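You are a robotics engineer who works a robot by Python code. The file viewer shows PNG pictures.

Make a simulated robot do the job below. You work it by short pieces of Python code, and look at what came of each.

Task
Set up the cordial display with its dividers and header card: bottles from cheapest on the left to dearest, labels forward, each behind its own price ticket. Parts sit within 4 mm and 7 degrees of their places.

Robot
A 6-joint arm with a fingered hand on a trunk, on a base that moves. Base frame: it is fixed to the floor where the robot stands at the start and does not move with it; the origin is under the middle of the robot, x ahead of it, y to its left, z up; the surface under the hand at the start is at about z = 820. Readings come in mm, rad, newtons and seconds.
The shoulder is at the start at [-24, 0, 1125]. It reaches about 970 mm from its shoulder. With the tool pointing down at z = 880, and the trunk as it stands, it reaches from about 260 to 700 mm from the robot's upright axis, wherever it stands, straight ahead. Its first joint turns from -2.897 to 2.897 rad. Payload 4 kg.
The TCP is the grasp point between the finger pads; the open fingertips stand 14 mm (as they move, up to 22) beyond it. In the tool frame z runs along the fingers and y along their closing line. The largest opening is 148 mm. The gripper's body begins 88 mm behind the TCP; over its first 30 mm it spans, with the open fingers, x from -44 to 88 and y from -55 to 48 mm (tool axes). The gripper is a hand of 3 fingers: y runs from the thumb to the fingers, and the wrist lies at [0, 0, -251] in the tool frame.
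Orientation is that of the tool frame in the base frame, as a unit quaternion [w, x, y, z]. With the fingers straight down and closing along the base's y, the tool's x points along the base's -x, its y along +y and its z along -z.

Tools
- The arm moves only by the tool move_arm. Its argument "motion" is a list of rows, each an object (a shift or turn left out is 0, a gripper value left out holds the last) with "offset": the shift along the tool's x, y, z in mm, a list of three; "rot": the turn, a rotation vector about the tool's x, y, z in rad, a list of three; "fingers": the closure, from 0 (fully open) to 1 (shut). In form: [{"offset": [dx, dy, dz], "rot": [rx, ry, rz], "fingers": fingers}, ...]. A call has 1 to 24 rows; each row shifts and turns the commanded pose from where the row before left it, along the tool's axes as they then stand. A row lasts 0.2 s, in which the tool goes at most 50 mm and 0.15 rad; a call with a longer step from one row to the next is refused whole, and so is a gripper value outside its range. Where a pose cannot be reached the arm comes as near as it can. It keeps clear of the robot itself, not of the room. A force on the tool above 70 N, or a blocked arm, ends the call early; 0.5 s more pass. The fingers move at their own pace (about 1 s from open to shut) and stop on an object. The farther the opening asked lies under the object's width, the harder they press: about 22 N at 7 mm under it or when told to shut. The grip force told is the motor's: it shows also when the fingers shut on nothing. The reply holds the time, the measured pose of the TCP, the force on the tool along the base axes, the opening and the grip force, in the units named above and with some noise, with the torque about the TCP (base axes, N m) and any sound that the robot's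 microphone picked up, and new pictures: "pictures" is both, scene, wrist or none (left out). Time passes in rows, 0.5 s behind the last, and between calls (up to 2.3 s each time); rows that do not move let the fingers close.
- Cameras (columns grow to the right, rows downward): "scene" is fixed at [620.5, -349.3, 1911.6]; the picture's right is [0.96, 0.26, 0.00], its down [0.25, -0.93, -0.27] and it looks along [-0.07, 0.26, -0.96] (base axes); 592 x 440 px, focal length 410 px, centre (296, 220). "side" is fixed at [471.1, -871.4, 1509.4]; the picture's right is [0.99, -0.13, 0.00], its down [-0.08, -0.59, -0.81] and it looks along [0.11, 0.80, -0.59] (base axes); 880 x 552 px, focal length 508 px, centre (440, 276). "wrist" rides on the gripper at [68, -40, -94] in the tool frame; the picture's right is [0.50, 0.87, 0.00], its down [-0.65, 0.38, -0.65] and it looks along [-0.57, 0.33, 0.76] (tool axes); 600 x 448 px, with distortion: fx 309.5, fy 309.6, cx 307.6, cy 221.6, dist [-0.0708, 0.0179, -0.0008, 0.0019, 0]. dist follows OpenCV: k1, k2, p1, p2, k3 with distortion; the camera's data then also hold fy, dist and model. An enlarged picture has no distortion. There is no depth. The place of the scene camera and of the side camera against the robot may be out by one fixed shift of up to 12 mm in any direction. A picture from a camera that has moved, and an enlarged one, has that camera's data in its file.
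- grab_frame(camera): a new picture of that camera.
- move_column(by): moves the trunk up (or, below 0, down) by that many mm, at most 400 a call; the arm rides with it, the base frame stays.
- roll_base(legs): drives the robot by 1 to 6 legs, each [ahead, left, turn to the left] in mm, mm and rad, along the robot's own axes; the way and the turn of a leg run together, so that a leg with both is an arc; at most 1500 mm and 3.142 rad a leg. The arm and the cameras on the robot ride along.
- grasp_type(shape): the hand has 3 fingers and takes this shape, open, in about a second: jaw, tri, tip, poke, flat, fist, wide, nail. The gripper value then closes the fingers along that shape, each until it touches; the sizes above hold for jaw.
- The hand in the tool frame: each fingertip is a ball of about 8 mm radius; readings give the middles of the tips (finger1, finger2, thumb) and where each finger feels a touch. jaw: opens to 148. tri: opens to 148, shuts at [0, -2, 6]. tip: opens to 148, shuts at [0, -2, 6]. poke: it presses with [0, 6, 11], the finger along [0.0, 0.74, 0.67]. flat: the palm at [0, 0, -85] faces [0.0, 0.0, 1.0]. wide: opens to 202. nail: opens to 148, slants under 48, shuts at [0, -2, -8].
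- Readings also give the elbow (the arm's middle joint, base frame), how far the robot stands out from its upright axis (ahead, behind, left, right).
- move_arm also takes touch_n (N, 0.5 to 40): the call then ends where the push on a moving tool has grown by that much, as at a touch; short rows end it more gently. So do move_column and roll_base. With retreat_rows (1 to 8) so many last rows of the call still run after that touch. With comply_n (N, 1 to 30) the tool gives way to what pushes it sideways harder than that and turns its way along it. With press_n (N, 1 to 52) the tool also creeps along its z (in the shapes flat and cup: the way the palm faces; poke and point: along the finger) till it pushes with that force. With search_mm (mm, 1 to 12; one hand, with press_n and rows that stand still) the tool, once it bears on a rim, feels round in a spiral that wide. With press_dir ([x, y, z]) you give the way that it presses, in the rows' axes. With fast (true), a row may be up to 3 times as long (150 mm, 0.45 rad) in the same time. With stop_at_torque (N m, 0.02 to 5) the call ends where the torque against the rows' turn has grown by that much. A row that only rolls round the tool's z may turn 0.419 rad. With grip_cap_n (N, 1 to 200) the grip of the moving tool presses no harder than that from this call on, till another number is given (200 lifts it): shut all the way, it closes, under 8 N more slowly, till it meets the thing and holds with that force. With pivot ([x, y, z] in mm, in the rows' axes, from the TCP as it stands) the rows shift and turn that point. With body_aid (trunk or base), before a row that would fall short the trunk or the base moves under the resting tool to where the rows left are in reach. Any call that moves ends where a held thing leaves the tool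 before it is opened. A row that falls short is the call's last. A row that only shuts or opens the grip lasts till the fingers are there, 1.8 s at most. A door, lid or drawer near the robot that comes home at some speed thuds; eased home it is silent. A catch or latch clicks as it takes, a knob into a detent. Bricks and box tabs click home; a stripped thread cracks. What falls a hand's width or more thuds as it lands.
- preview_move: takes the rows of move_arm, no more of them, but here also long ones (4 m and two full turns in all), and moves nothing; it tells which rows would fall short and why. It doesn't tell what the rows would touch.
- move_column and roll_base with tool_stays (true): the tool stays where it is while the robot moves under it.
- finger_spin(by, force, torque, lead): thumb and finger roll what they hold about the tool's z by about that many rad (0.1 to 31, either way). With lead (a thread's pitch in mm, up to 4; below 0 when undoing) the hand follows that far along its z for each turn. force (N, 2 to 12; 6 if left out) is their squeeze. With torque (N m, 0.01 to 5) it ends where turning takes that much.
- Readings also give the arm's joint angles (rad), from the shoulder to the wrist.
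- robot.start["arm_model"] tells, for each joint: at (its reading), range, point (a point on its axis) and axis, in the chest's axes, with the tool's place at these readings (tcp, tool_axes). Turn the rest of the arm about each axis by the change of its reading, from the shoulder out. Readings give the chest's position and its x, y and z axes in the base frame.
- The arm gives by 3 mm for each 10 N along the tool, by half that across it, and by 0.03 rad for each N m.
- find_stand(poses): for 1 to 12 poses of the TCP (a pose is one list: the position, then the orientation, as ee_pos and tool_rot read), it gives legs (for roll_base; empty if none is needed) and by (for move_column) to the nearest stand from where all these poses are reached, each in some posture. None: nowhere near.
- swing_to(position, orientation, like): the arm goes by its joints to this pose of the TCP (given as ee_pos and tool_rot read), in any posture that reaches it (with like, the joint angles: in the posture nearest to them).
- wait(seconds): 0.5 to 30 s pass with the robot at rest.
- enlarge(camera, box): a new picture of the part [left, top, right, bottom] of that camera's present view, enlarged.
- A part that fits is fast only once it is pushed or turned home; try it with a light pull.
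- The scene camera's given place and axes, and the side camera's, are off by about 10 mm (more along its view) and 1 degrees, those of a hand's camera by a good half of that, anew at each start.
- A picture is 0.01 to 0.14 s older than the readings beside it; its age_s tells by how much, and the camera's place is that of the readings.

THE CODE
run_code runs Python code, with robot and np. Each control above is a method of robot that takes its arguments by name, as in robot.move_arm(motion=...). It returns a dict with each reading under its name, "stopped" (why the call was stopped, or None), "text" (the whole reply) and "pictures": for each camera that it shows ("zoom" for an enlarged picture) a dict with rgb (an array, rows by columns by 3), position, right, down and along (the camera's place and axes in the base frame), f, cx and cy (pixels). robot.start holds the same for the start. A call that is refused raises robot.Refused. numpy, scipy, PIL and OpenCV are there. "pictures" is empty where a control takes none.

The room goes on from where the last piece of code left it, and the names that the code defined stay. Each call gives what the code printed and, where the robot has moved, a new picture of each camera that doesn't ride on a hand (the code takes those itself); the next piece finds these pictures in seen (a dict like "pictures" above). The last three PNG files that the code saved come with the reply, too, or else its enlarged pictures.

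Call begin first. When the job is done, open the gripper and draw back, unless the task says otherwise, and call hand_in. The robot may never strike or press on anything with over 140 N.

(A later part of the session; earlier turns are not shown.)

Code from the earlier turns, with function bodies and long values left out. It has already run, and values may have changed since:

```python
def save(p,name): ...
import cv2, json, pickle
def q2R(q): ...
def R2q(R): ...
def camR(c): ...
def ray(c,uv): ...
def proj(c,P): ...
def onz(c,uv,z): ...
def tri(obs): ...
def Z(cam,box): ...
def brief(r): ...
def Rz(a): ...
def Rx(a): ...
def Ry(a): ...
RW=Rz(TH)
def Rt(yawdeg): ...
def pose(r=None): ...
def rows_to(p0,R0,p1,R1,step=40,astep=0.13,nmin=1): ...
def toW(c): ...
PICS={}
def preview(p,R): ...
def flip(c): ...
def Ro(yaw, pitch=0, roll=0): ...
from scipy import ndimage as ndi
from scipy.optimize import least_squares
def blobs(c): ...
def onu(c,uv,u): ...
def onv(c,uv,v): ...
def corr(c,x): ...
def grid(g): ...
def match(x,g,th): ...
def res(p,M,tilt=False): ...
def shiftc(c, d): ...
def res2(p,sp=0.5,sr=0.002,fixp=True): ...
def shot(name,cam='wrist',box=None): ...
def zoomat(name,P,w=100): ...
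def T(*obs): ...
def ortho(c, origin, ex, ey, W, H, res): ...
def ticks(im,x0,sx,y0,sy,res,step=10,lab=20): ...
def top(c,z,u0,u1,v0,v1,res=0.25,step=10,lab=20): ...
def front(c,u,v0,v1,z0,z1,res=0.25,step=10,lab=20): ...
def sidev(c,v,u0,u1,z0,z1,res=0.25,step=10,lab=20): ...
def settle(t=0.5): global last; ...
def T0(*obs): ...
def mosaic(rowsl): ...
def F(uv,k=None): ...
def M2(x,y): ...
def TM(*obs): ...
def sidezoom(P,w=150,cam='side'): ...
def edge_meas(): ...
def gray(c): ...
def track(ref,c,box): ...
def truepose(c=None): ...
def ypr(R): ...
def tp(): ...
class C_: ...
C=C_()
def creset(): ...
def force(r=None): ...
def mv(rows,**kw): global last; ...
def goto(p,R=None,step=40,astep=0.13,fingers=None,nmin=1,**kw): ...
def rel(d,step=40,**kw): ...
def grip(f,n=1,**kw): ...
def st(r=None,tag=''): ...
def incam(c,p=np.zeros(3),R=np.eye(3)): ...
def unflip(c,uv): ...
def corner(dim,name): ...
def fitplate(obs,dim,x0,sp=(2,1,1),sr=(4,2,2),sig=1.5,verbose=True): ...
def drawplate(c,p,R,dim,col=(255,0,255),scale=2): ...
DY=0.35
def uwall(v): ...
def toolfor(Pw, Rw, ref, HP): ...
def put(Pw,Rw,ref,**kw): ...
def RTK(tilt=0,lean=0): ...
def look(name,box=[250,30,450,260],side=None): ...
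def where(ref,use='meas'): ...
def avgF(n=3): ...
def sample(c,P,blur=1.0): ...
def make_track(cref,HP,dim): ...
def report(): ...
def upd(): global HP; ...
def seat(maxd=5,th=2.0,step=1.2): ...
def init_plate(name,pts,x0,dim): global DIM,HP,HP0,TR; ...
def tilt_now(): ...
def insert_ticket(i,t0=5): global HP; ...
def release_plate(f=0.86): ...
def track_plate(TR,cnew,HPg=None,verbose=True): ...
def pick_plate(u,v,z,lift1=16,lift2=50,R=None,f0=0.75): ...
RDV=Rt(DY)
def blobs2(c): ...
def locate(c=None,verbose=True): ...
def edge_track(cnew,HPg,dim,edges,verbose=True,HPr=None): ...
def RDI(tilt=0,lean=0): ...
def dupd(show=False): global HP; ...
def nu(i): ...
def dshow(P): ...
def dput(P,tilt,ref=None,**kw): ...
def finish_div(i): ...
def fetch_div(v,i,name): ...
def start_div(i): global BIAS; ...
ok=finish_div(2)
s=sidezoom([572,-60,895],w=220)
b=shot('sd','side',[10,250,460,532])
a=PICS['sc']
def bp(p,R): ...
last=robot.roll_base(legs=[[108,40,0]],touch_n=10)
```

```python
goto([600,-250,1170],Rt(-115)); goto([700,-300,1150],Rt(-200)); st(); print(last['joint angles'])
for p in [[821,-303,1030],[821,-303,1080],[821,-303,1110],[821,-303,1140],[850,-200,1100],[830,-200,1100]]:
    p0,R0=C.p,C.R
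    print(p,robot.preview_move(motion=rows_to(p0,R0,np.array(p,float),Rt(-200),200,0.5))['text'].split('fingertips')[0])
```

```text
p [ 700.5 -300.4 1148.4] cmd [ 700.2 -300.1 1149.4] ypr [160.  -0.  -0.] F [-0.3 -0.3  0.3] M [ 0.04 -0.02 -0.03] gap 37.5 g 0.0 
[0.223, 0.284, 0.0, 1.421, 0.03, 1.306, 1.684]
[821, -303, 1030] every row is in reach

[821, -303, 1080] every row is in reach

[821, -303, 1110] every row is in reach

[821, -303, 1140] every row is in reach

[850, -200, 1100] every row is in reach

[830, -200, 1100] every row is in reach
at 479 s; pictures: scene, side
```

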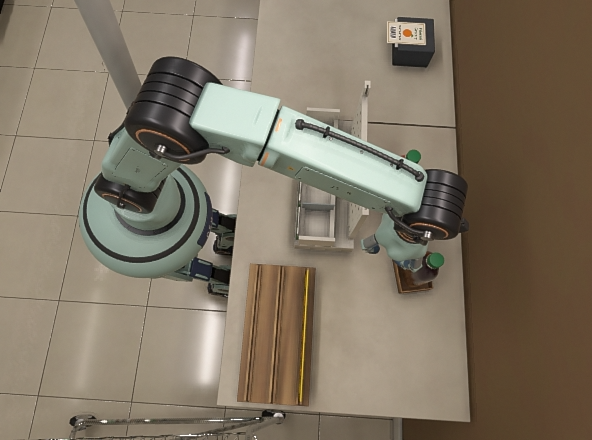

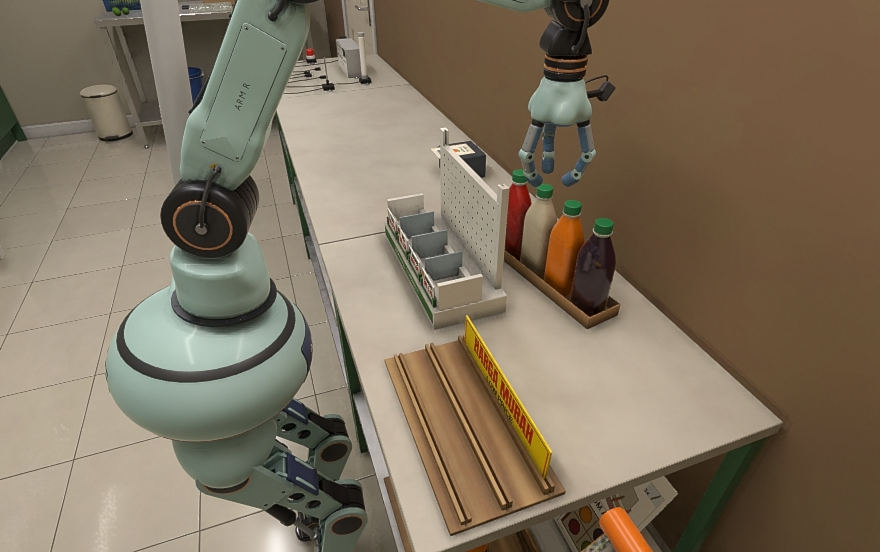

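```python
goto([770,-300,1140],Rt(-200),fingers=0.0)
goto([828,-262,1075],Rt(-200)); settle(1); st()
shot('b1'); shot('b1z',box=[150,0,470,239])
goto([815,-105,1075],Rt(-200)); settle(1); st()
shot('b2'); shot('b2z',box=[150,0,470,239])
save(mosaic([[PICS['b1']['rgb'],PICS['b1z']['rgb']],[PICS['b2']['rgb'],PICS['b2z']['rgb']]]),'a.png')
```

```text
p [ 826.7 -260.2 1074.1] cmd [ 827.8 -261.5 1074.7] ypr [160.  -0.  -0.] F [ 0.2  0.1 -0.1] M [ 0.03 -0.01  0.  ] gap 147.2 g 0.1 
 p [ 814.5 -105.2 1071.8] cmd [ 814.9 -105.  1074.2] ypr [160.  -0.  -0.] F [-0.2  0.1 -0.1] M [-0.04  0.01  0.03] gap 147.2 g 0.1
at 485 s; pictures: scene, side, a.png
```

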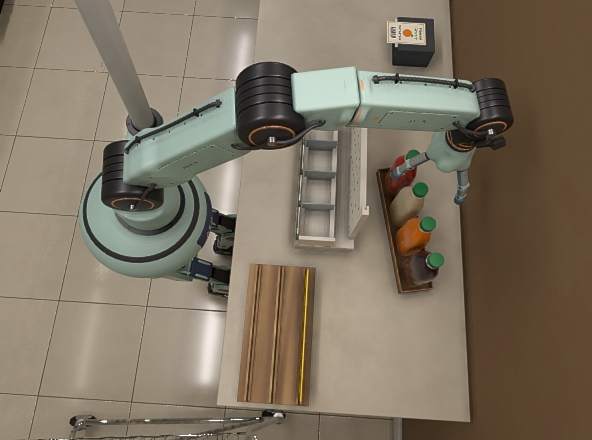

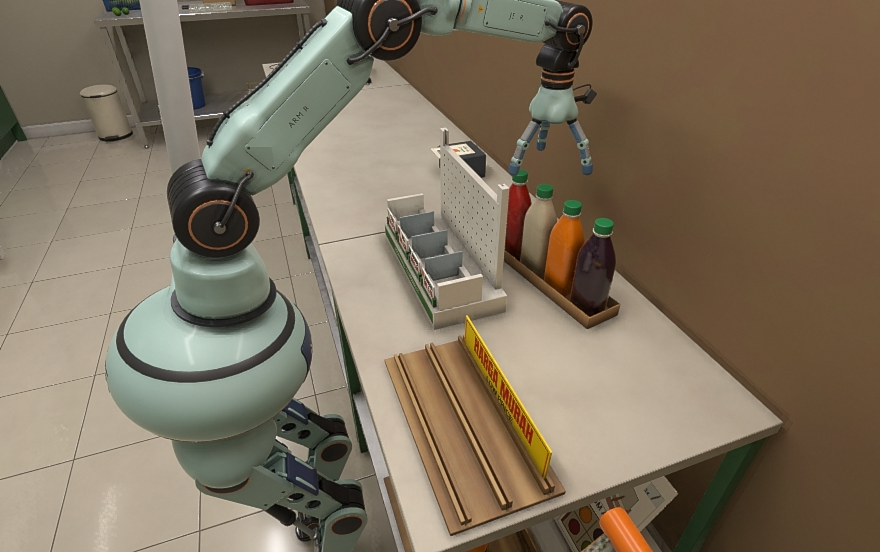

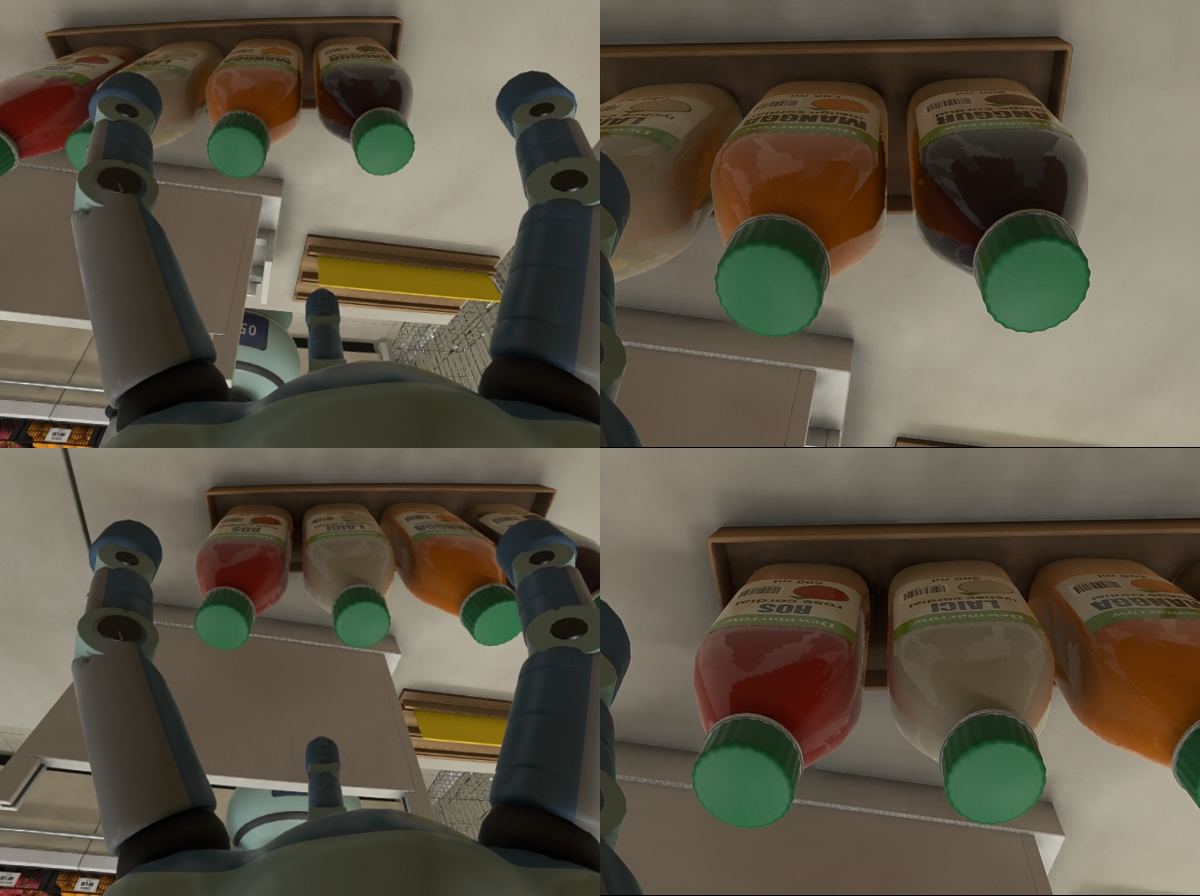

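```python
goto([825,-185,1075],Rt(-200)); settle(1); shot('b3'); shot('b3z',box=[150,0,470,239])
goto([770,-200,1110],Rt(-200)); 
goto([790,-150,1100],Rt(-120)); settle(1); shot('b4')
goto([800,-240,1100],Rt(-120)); settle(1); shot('b5')
def greenmask(c):
    im=c['rgb'].astype(int); r,g,b=im[...,0],im[...,1],im[...,2]
    return ((g>r*1.45+4)&(g>b*1.15)&(g>25)).astype(np.uint8)
def cap_fit(P0,views):
    obs=[]
    for k in views:
        c=PICS[k]; m=cv2.morphologyEx(greenmask(c),cv2.MORPH_CLOSE,np.ones((3,3))); lab,n=ndi.label(m)
        x,y=np.round(proj(c,P0)[0]).astype(int)
        if not(0<=x<600 and 0<=y<447) or lab[y,x]==0: continue
        mm=(lab==lab[y,x]).astype(np.uint8); cnt=max(cv2.findContours(mm,cv2.RETR_EXTERNAL,cv2.CHAIN_APPROX_NONE)[0],key=len)[:,0]
        obs.append((k,c,cnt.astype(float)))
    ang=np.linspace(0,2*np.pi,24,endpoint=False); D=np.c_[np.cos(ang),np.sin(ang)]; th=np.linspace(0,2*np.pi,90)
    def f(x):
        ring=np.c_[x[0]+x[3]*np.cos(th),x[1]+x[3]*np.sin(th),np.full(90,x[2])]; P=np.vstack([ring,ring-[0,0,x[4]]]); out=[]
        for k,c,cnt in obs:
            out.append(((proj(c,P)@D.T).max(0)-(cnt@D.T).max(0)-0.5)*np.linalg.norm(c['position']-x[:3])/c['f'])
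        return np.concatenate(out)
    s=least_squares(f,np.r_[P0,16,18],loss='cauchy',f_scale=0.7)
    print([o[0] for o in obs],s.x.round(1),np.median(np.abs(s.fun)).round(2)); return s.x
CAPS={}
for n,P0 in [('red',[777,-60,1030]),('cream',[794,-139,1030]),('orange',[808,-219,1030]),('purple',[821,-300,1030])]:
    CAPS[n]=cap_fit(np.array(P0,float),['b1','b2','b3','b4','b5','p2','p3'])
save(mosaic([[PICS['b3']['rgb'],PICS['b3z']['rgb']],[PICS['b4']['rgb'],PICS['b5']['rgb']]]),'a.png')
```

```text
['b2', 'p3'] [ 785.6  -50.1 1027.7   15.8   17.1] 0.63
['b2', 'b3', 'b4', 'p2', 'p3'] [ 800.1 -132.6 1028.3   15.5   17.5] 0.69
['b1', 'b2', 'b3', 'b4', 'b5', 'p2', 'p3'] [ 815.8 -213.7 1028.1   15.3   18.2] 0.75
['b1', 'b3', 'b4', 'b5', 'p2', 'p3'] [ 831.  -293.1 1029.    14.8   18.4] 0.53
at 493 s; pictures: scene, side, a.png
```

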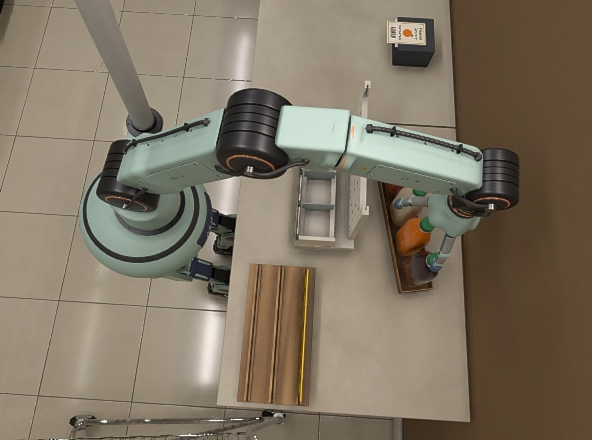

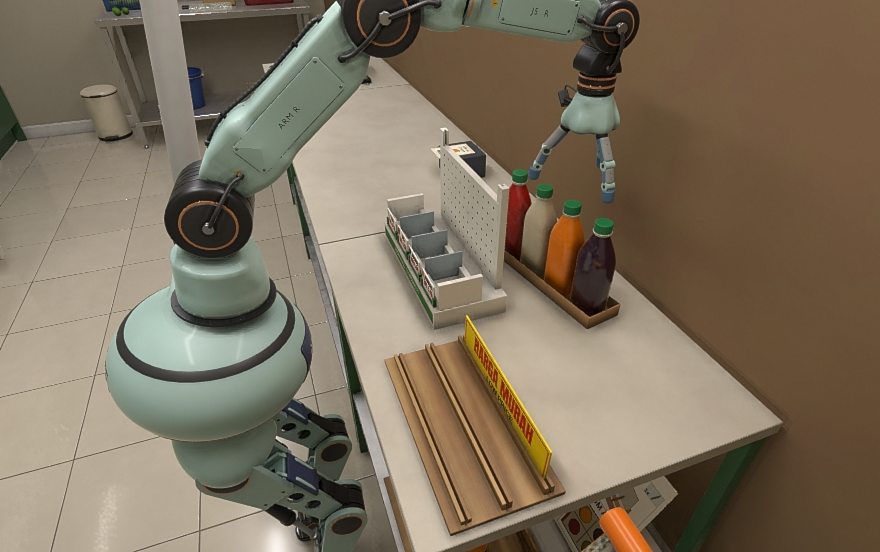

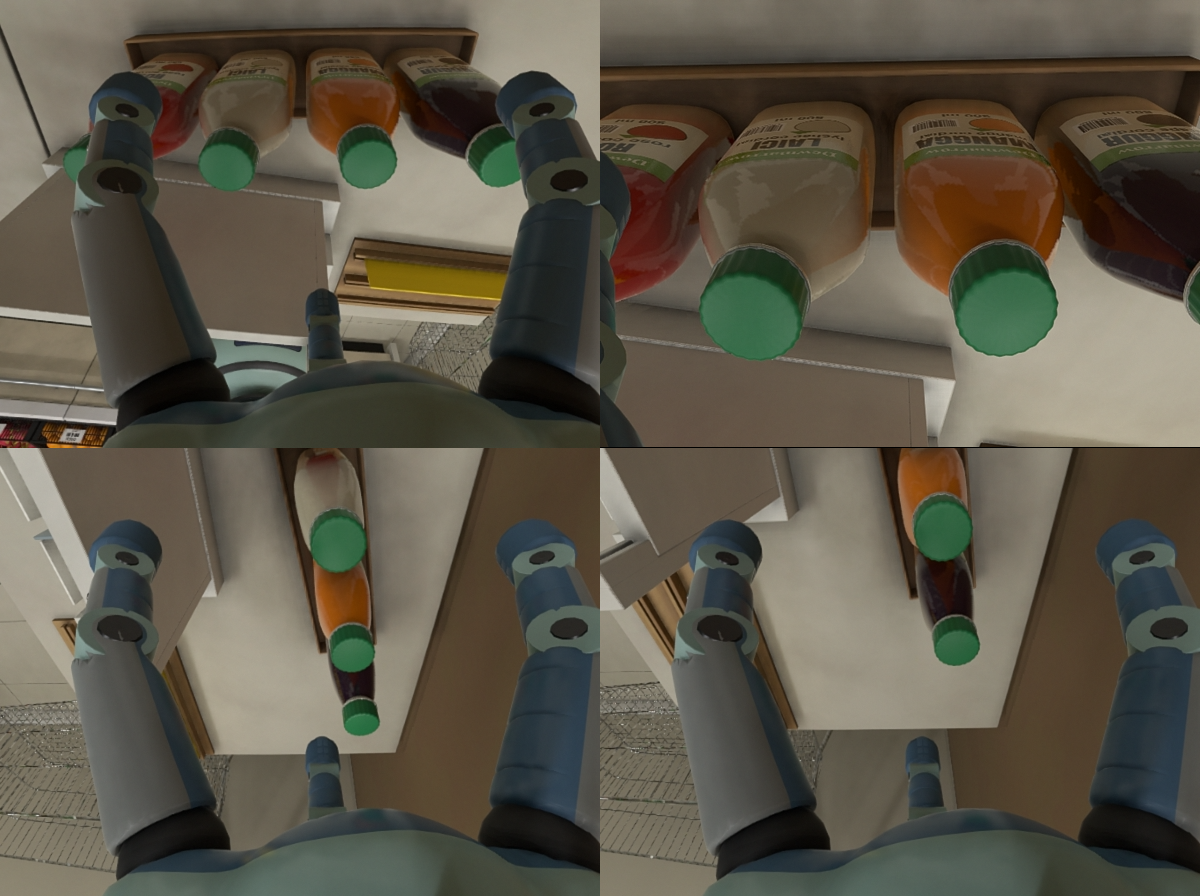

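```python
print('table back edge',onz(PICS['b4'],(397,751-448),824),onz(PICS['b4'],(470,470-448),824),'wall foot',onz(PICS['b4'],(404,751-448),824))
print('band top L orange',T0(('b1z',(116,140)),('b3z',(301,153))))
print('band top R orange',T0(('b1z',(279,146)),('b3z',(456,170))))
print('band top L cream',T0(('b2z',(292,631-448)),('b3z',(107,171))))
print('band top R cream',T0(('b2z',(445,625-448)),('b3z',(260,167))))
print('tray corner',T0(('b1z',(470,40)),('b3',(477,30))), T0(('b2z',(108,531-448)),('b3',(124,37))))
zb=925
save(mosaic([[top(PICS[k],zb,750,880,-350,0,0.25,5,20)] for k in ['b1z','b3z','b2z']]),'a.png')
```

```text
table back edge [ 974.58  -641.014  824.   ] [ 959.225 -121.128  824.   ] wall foot [ 990.015 -641.594  824.   ]
band top L orange (array([ 830.5, -178.1,  934.3]), [1.73, 1.73])
band top R orange (array([ 837.9, -243.9,  936.2]), [0.45, 0.45])
band top L cream (array([810.9, -96.6, 930.1]), [1.29, 1.29])
band top R cream (array([ 824.4, -161.5,  930.5]), [1.73, 1.73])
tray corner (array([ 880.4, -332.5,  848.4]), [0.36, 0.36]) (array([817.6,   2.3, 844.4]), [0.77, 0.77])
at 493 s; pictures: a.png
```

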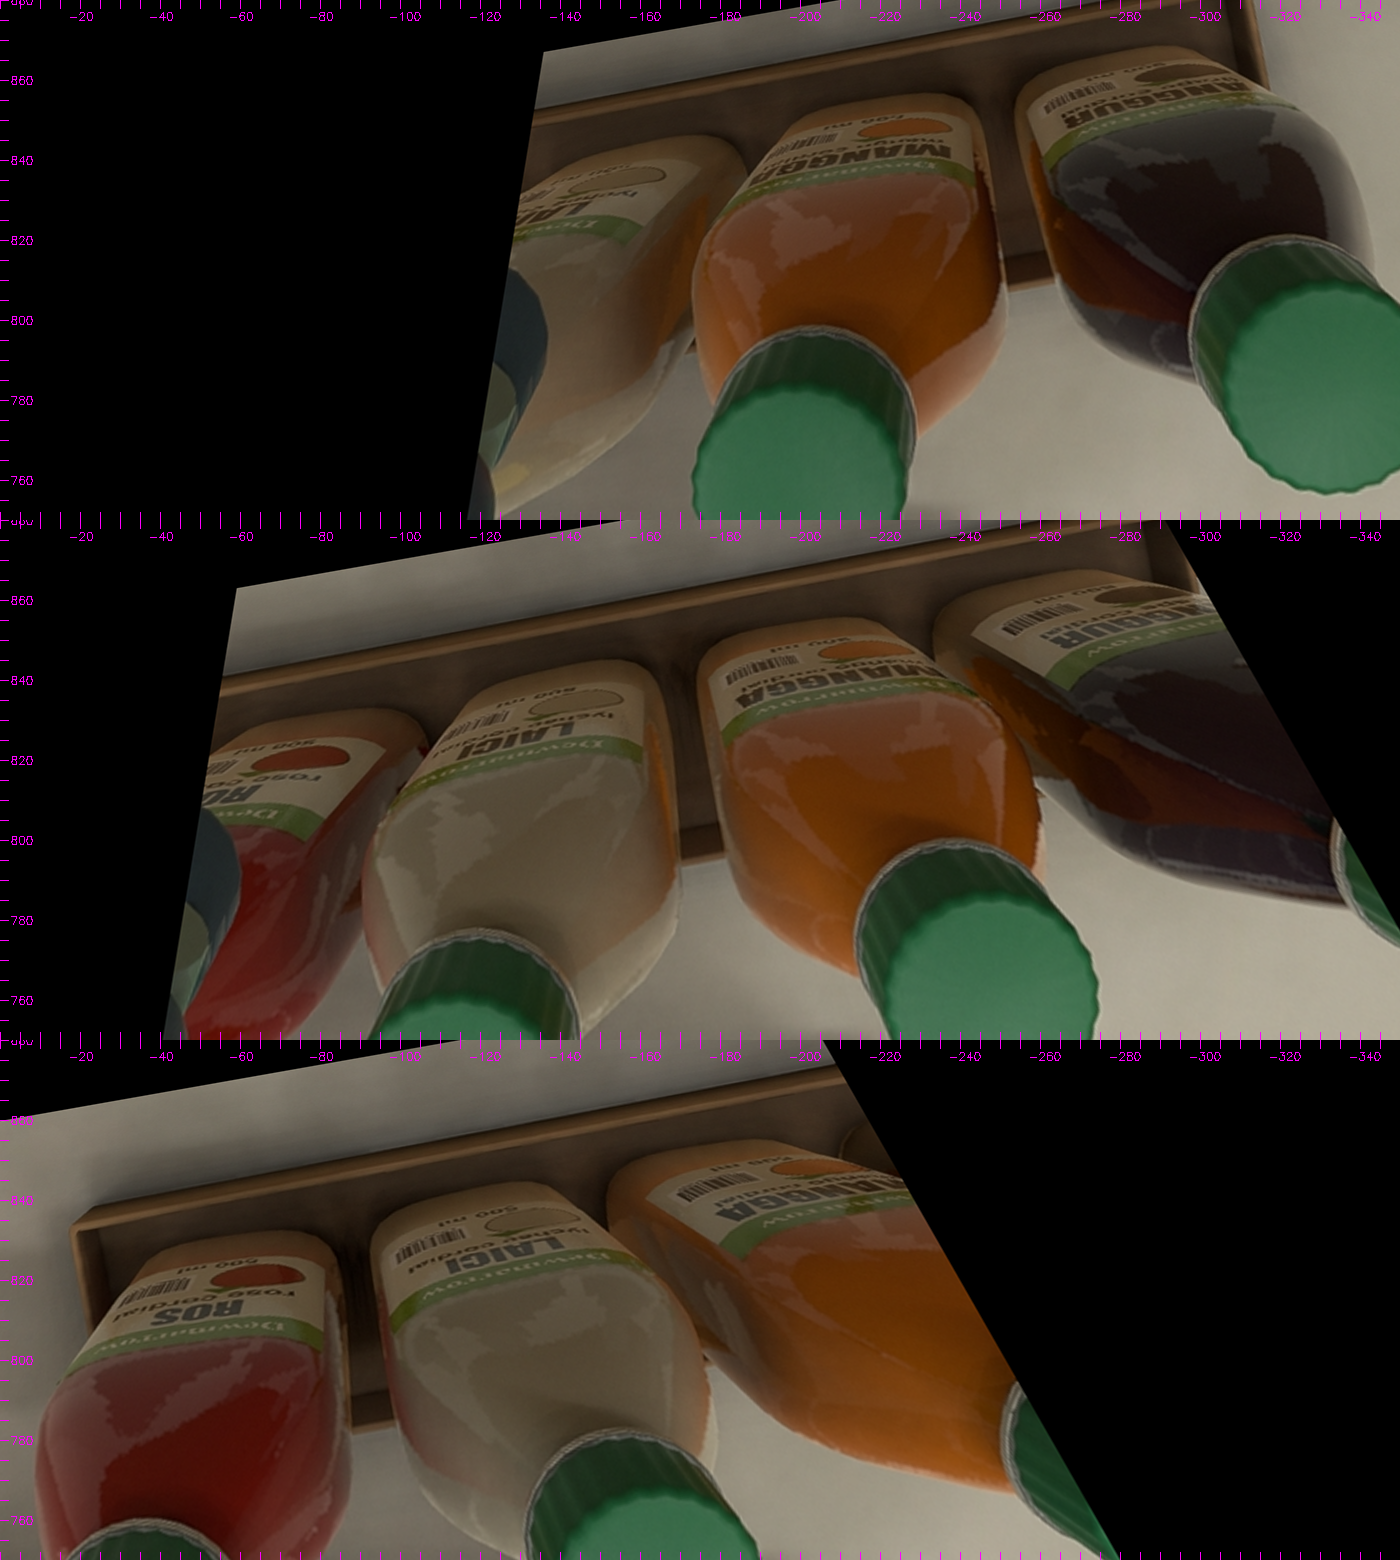

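```python
RP=Rt(-199.4)
def cap_here(P0):
    c=shot('_c'); 
    return cap_fit1(c,P0)
def cap_fit1(c,P0,z=1028.3):
    m=cv2.morphologyEx(greenmask(c),cv2.MORPH_CLOSE,np.ones((3,3))); lab,n=ndi.label(m)
    x,y=np.round(proj(c,np.r_[P0[:2],z])[0]).astype(int)
    mm=(lab==lab[y,x]).astype(np.uint8); cnt=max(cv2.findContours(mm,cv2.RETR_EXTERNAL,cv2.CHAIN_APPROX_NONE)[0],key=len)[:,0].astype(float)
    ang=np.linspace(0,2*np.pi,24,endpoint=False); D=np.c_[np.cos(ang),np.sin(ang)]; th=np.linspace(0,2*np.pi,90)
    def f(x):
        ring=np.c_[x[0]+15.4*np.cos(th),x[1]+15.4*np.sin(th),np.full(90,z)]; P=np.vstack([ring,ring-[0,0,17.8]])
        return (proj(c,P)@D.T).max(0)-(cnt@D.T).max(0)-0.5
    s=least_squares(f,P0[:2],loss='cauchy'); return s.x,np.median(np.abs(s.fun)).round(2)
def to_cap(n):
    P=CAPS[n][:3].copy()
    goto([P[0]-20,P[1],1100],RP,fingers=0.55); goto([P[0],P[1],1075],RP); es=[]
    for z in [1060,1048]:
        goto([P[0],P[1],z],RP,step=8); settle(); e,q=cap_here(P); es.append(e); print('cap',e.round(1),q)
    P[:2]=(np.sum(es,0)+P[:2])/3
    goto([P[0],P[1],1024],RP,step=5,touch_n=4); st(); settle(); print('cap',cap_here(P))
    return P
goto([780,-270,1110],RP,fingers=0.55)
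P=to_cap('purple')
c=shot('c1'); c2=shot('c1z',box=[200,20,440,260]); s=sidezoom([P[0],P[1],1000],w=170)
save(mosaic([[flip(c),flip(c2)],[s['rgb']]]),'a.png')
```

```text
cap [ 832.3 -295.1] 0.79
cap [ 833.2 -293.6] 0.45
 p [ 832.1 -293.2 1024.1] cmd [ 832.2 -293.9 1024. ] ypr [160.6  -0.    0. ] F [ 0.2 -0.1  0. ] M [ 0.01 -0.02 -0.02] gap 66.1 g 0.2 
cap (array([ 833.322, -294.72 ]), np.float64(0.79))
at 501 s; pictures: scene, side, a.png
```

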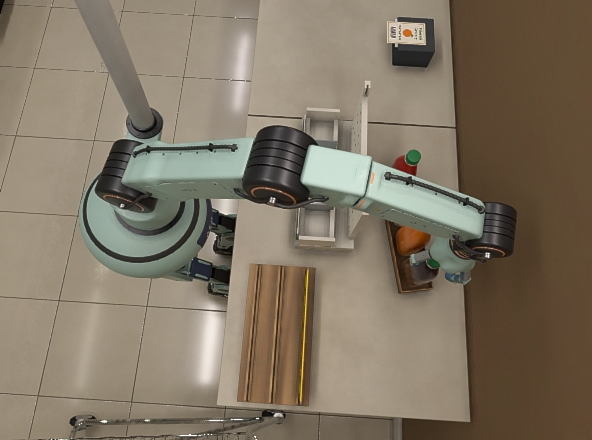

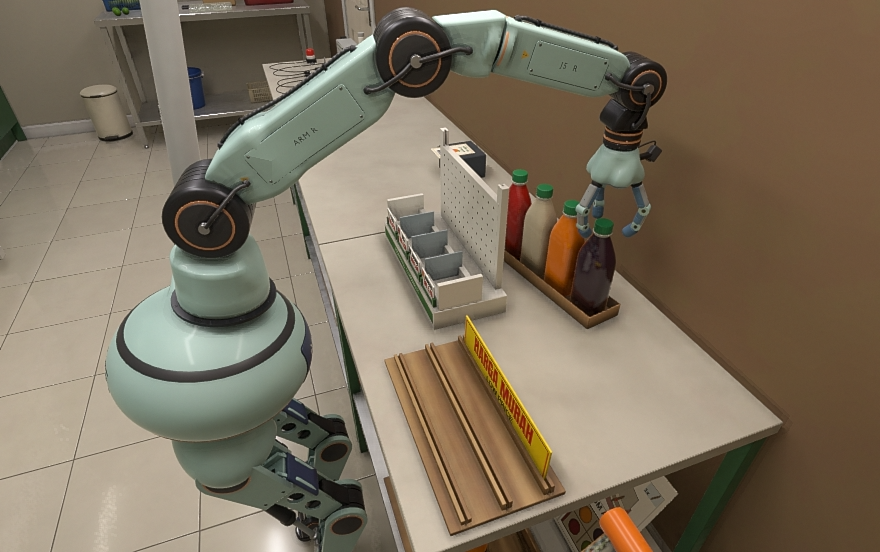

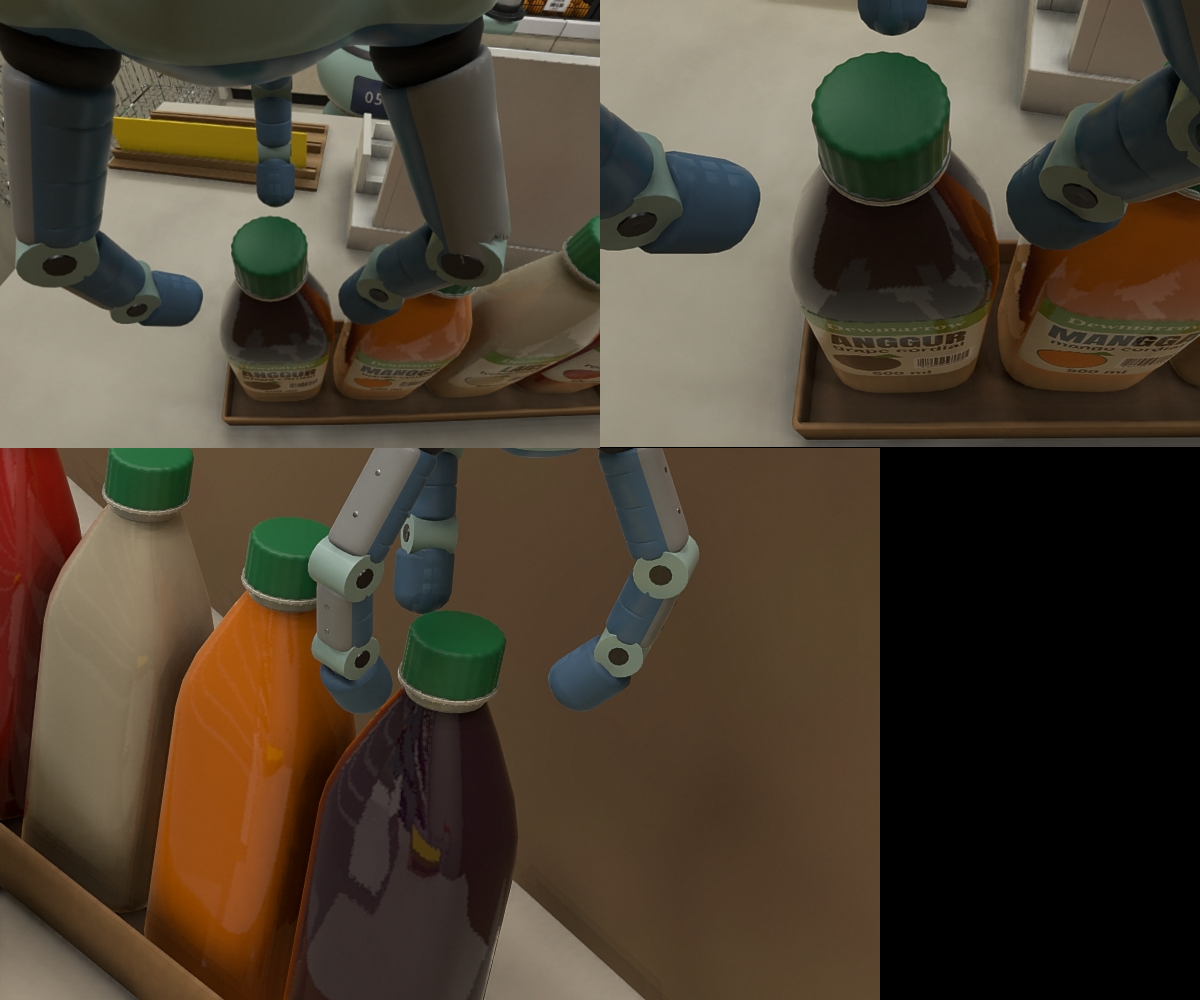

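```python
BB=[230,20,420,260]
def grab_bottle(tag):
    shot(tag+'pre',box=BB)
    mv([{"fingers":f} for f in [0.62,0.68,0.72,0.75,0.78,0.81,0.85,0.9,1.0]]+[{}]*2); st(tag='shut'); print(last['fingertips'],[l for l in last['text'].split('\n') if 'touch' in l])
    shot(tag+'shut',box=BB)
    rel([0,0,8],step=2); print(avgF()); rel([0,0,42],step=6); print(avgF()); st()
    shot(tag+'up',box=BB)
grab_bottle('pu')
s=sidezoom([P[0],P[1],990],w=260)
save(mosaic([[flip(PICS['pu'+k]) for k in ['pre','shut','up']],[s['rgb']]]),'a.png')
```

```text
shut p [ 832.7 -293.8 1023.7] cmd [ 832.2 -293.9 1024. ] ypr [160.6  -0.    0. ] F [-0.2 -0.3  0.1] M [ 0.03 -0.04  0.03] gap 34.5 g 22.1 
[[18.0, 10.5, 4.5], [-19.0, 10.8, 3.3], [-0.1, -20.7, 4.5]] ['touch: [[15.7, 8.3, 4.1], [-13.7, 8.1, 4.3], [-0.4, -16.1, 3.7]]']
[ 0.3 -0.1 -6.4]
[ 0.1  0.1 -6.4]
 p [ 832.4 -293.6 1074.7] cmd [ 832.2 -293.9 1074. ] ypr [160.6  -0.    0. ] F [ 0.1  0.1 -6.4] M [ 0.01 -0.02  0.02] gap 34.4 g 22.4
at 510 s; pictures: scene, side, a.png
```

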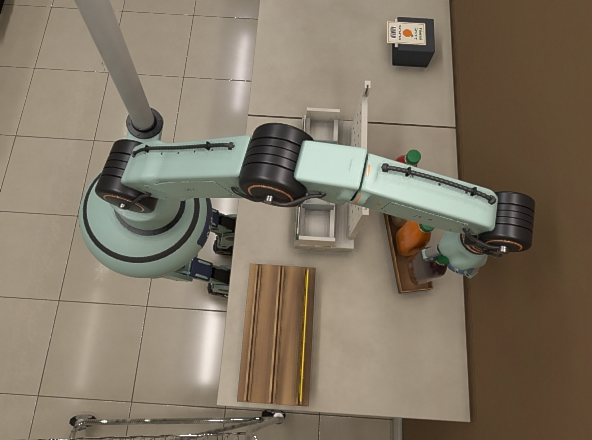

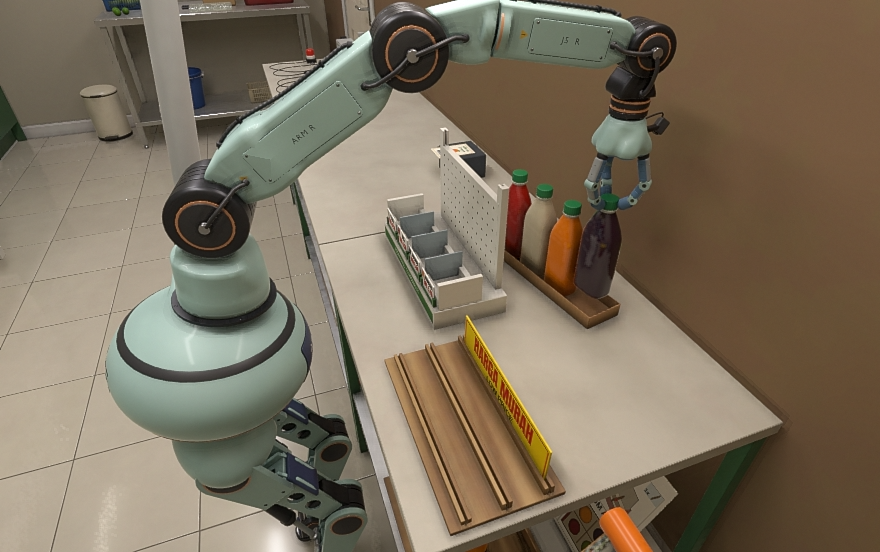

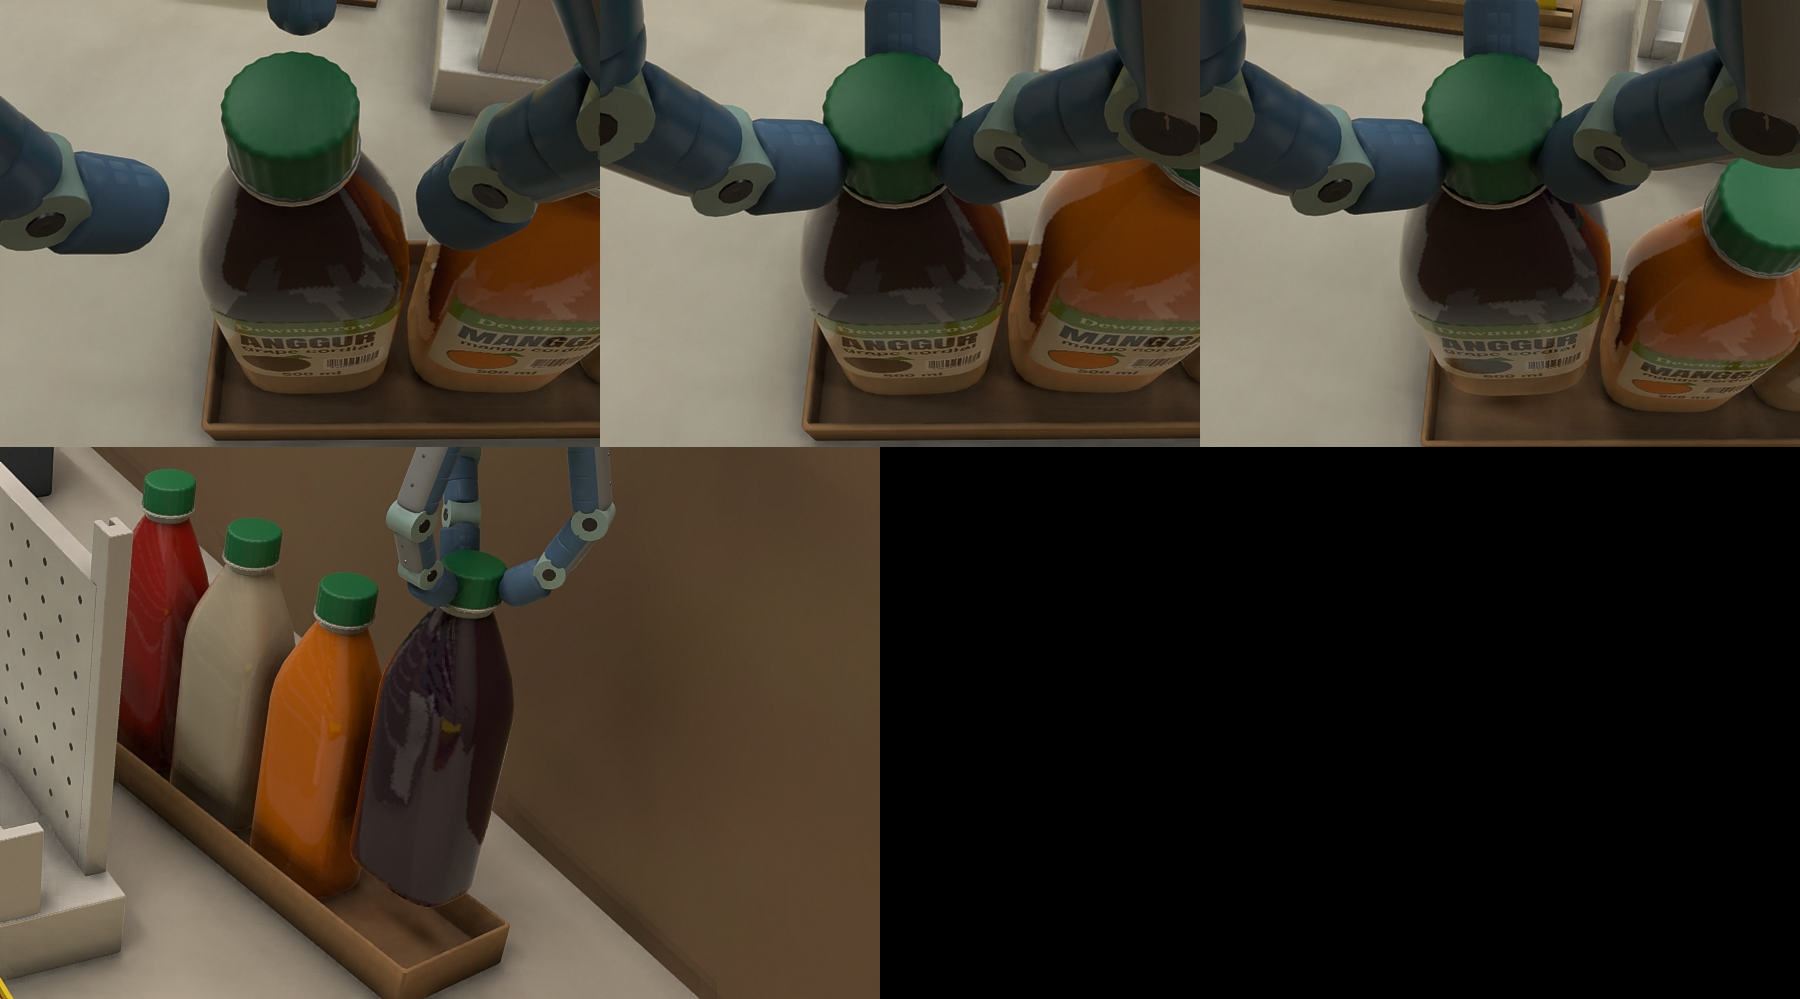

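```python
RB=Rt(-30+DY)
BAYV=[69.7,-17.6,-104.9,-192.3]
def bayu(v): return 572.3-np.radians(DY)*(v+61)
def capoff(name):
    c=incam(PICS[name],np.array([0,0,1024.]),RB); e,q=cap_fit1(c,np.zeros(2)); return e,q
print(capoff('pupre'))
goto([790,-330,1125],RP,step=15); goto([700,-345,1160],RP,step=20); goto([620,-345,1160],Rt(-115),step=20,astep=0.1); goto([540,-320,1160],RB,step=20,astep=0.1); st()
goto([545,BAYV[2],1160],RB,step=20); goto([bayu(BAYV[2]),BAYV[2],1145],RB,step=10); settle(1); st()
c=shot('l1'); c2=shot('l1z',box=BB); pt,R=locate(c)
s=sidezoom([572,BAYV[2],980],w=260)
save(mosaic([[flip(c),flip(c2)],[s['rgb']]]),'a.png')
```

```text
(array([-1.595,  1.788]), np.float64(0.73))
 p [ 540.9 -319.6 1159.7] cmd [ 540. -320. 1160.] ypr [-29.6   0.   -0. ] F [-0.1  0.1 -6.7] M [-0.04 -0.03 -0.02] gap 34.0 g 22.2 
 p [ 571.9 -104.7 1144.5] cmd [ 572.6 -104.9 1145. ] ypr [-29.6   0.   -0. ] F [ 0.2  0.1 -6.1] M [-0.01 -0.01 -0.01] gap 34.1 g 21.7 
  locate n 9 true-meas [-0.54 -0.42  0.2 ] true-cmd [-1.21 -0.18 -0.3 ] rot [-0.    0.03 -0.16] rms 0.06
at 525 s; pictures: scene, side, a.png
```

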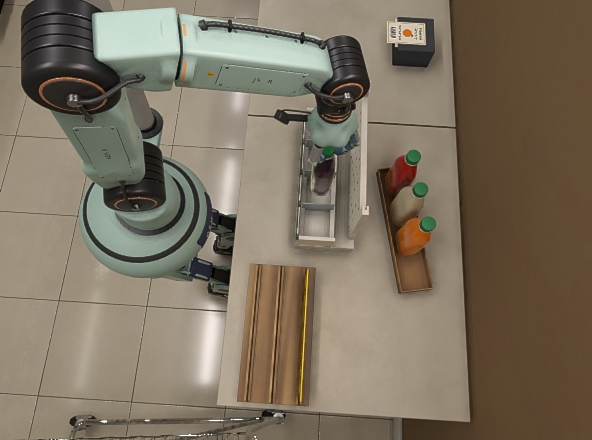

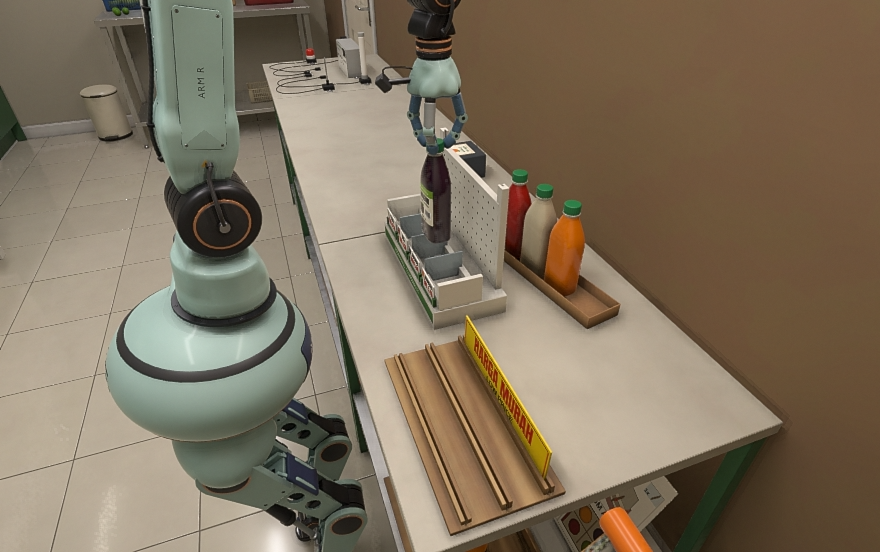

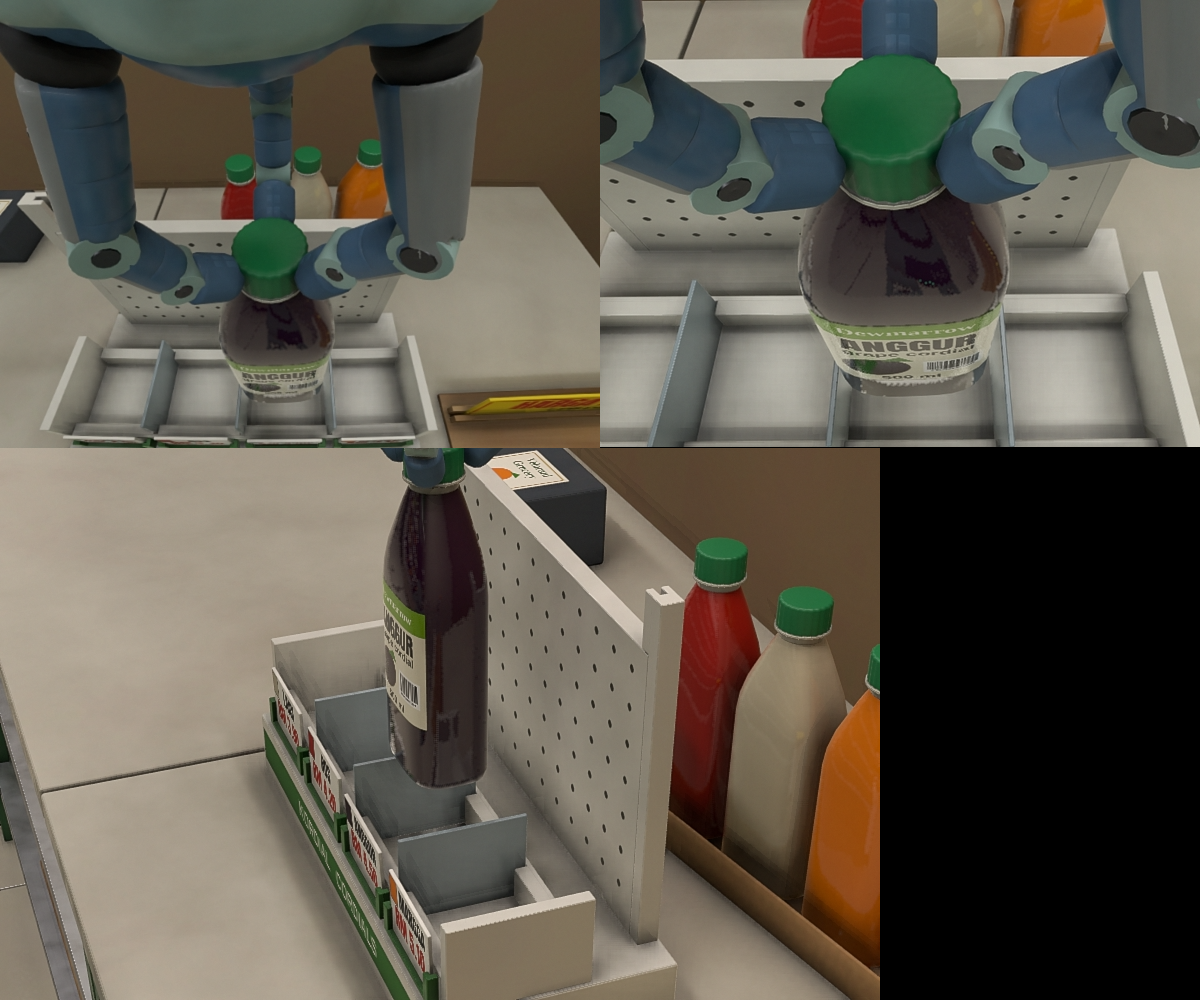

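```python
c=incam(PICS['l1z'],np.array([0,0,1024.]),RB)
save(mosaic([[top(c,931,-45,35,-50,50,0.12,2,10),front(c,-26,-50,50,820,960,0.2,5,10)]]),'b.png')
OFF=np.array([-1.6,1.8,0])
def bgo(i,z,**kw): return goto(np.array([bayu(BAYV[i]),BAYV[i],z])-OFF-BB_,RB,**kw)
BB_=np.array([-0.6,-0.3,0])
bgo(2,1130,step=5); pt,R=locate(); print('axis',(pt+OFF).round(1),'want',bayu(BAYV[2]),BAYV[2])
bgo(2,1095,step=5,touch_n=3); st(); pt,R=locate(); print('axis',(pt+OFF).round(1))
c=shot('l2'); c2=shot('l2z',box=[230,0,420,142])
s=sidezoom([572,BAYV[2],920],w=130)
save(mosaic([[flip(c),flip(c2)],[s['rgb']]]),'a.png')
```

```text
locate n 9 true-meas [ 0.77 -0.75  0.95] true-cmd [-0.93 -0.7   0.55] rot [ 0.06 -0.   -0.15] rms 0.09
axis [ 572.2 -105.3 1130.6] want 572.5681698395689 -104.9
 p [ 574.7 -107.5 1096.1] cmd [ 574.8 -106.4 1095. ] ypr [-29.6   0.   -0. ] F [ 0.1 -0.3 -6.9] M [-0.01 -0.02 -0.01] gap 34.1 g 22.9 
  locate n 13 true-meas [ 0.08  0.31 -0.41] true-cmd [-0.03 -0.79  0.69] rot [-0.02  0.13 -0.16] rms 0.13
axis [ 573.1 -105.4 1095.7]
at 528 s; pictures: scene, side, b.png, a.png
```

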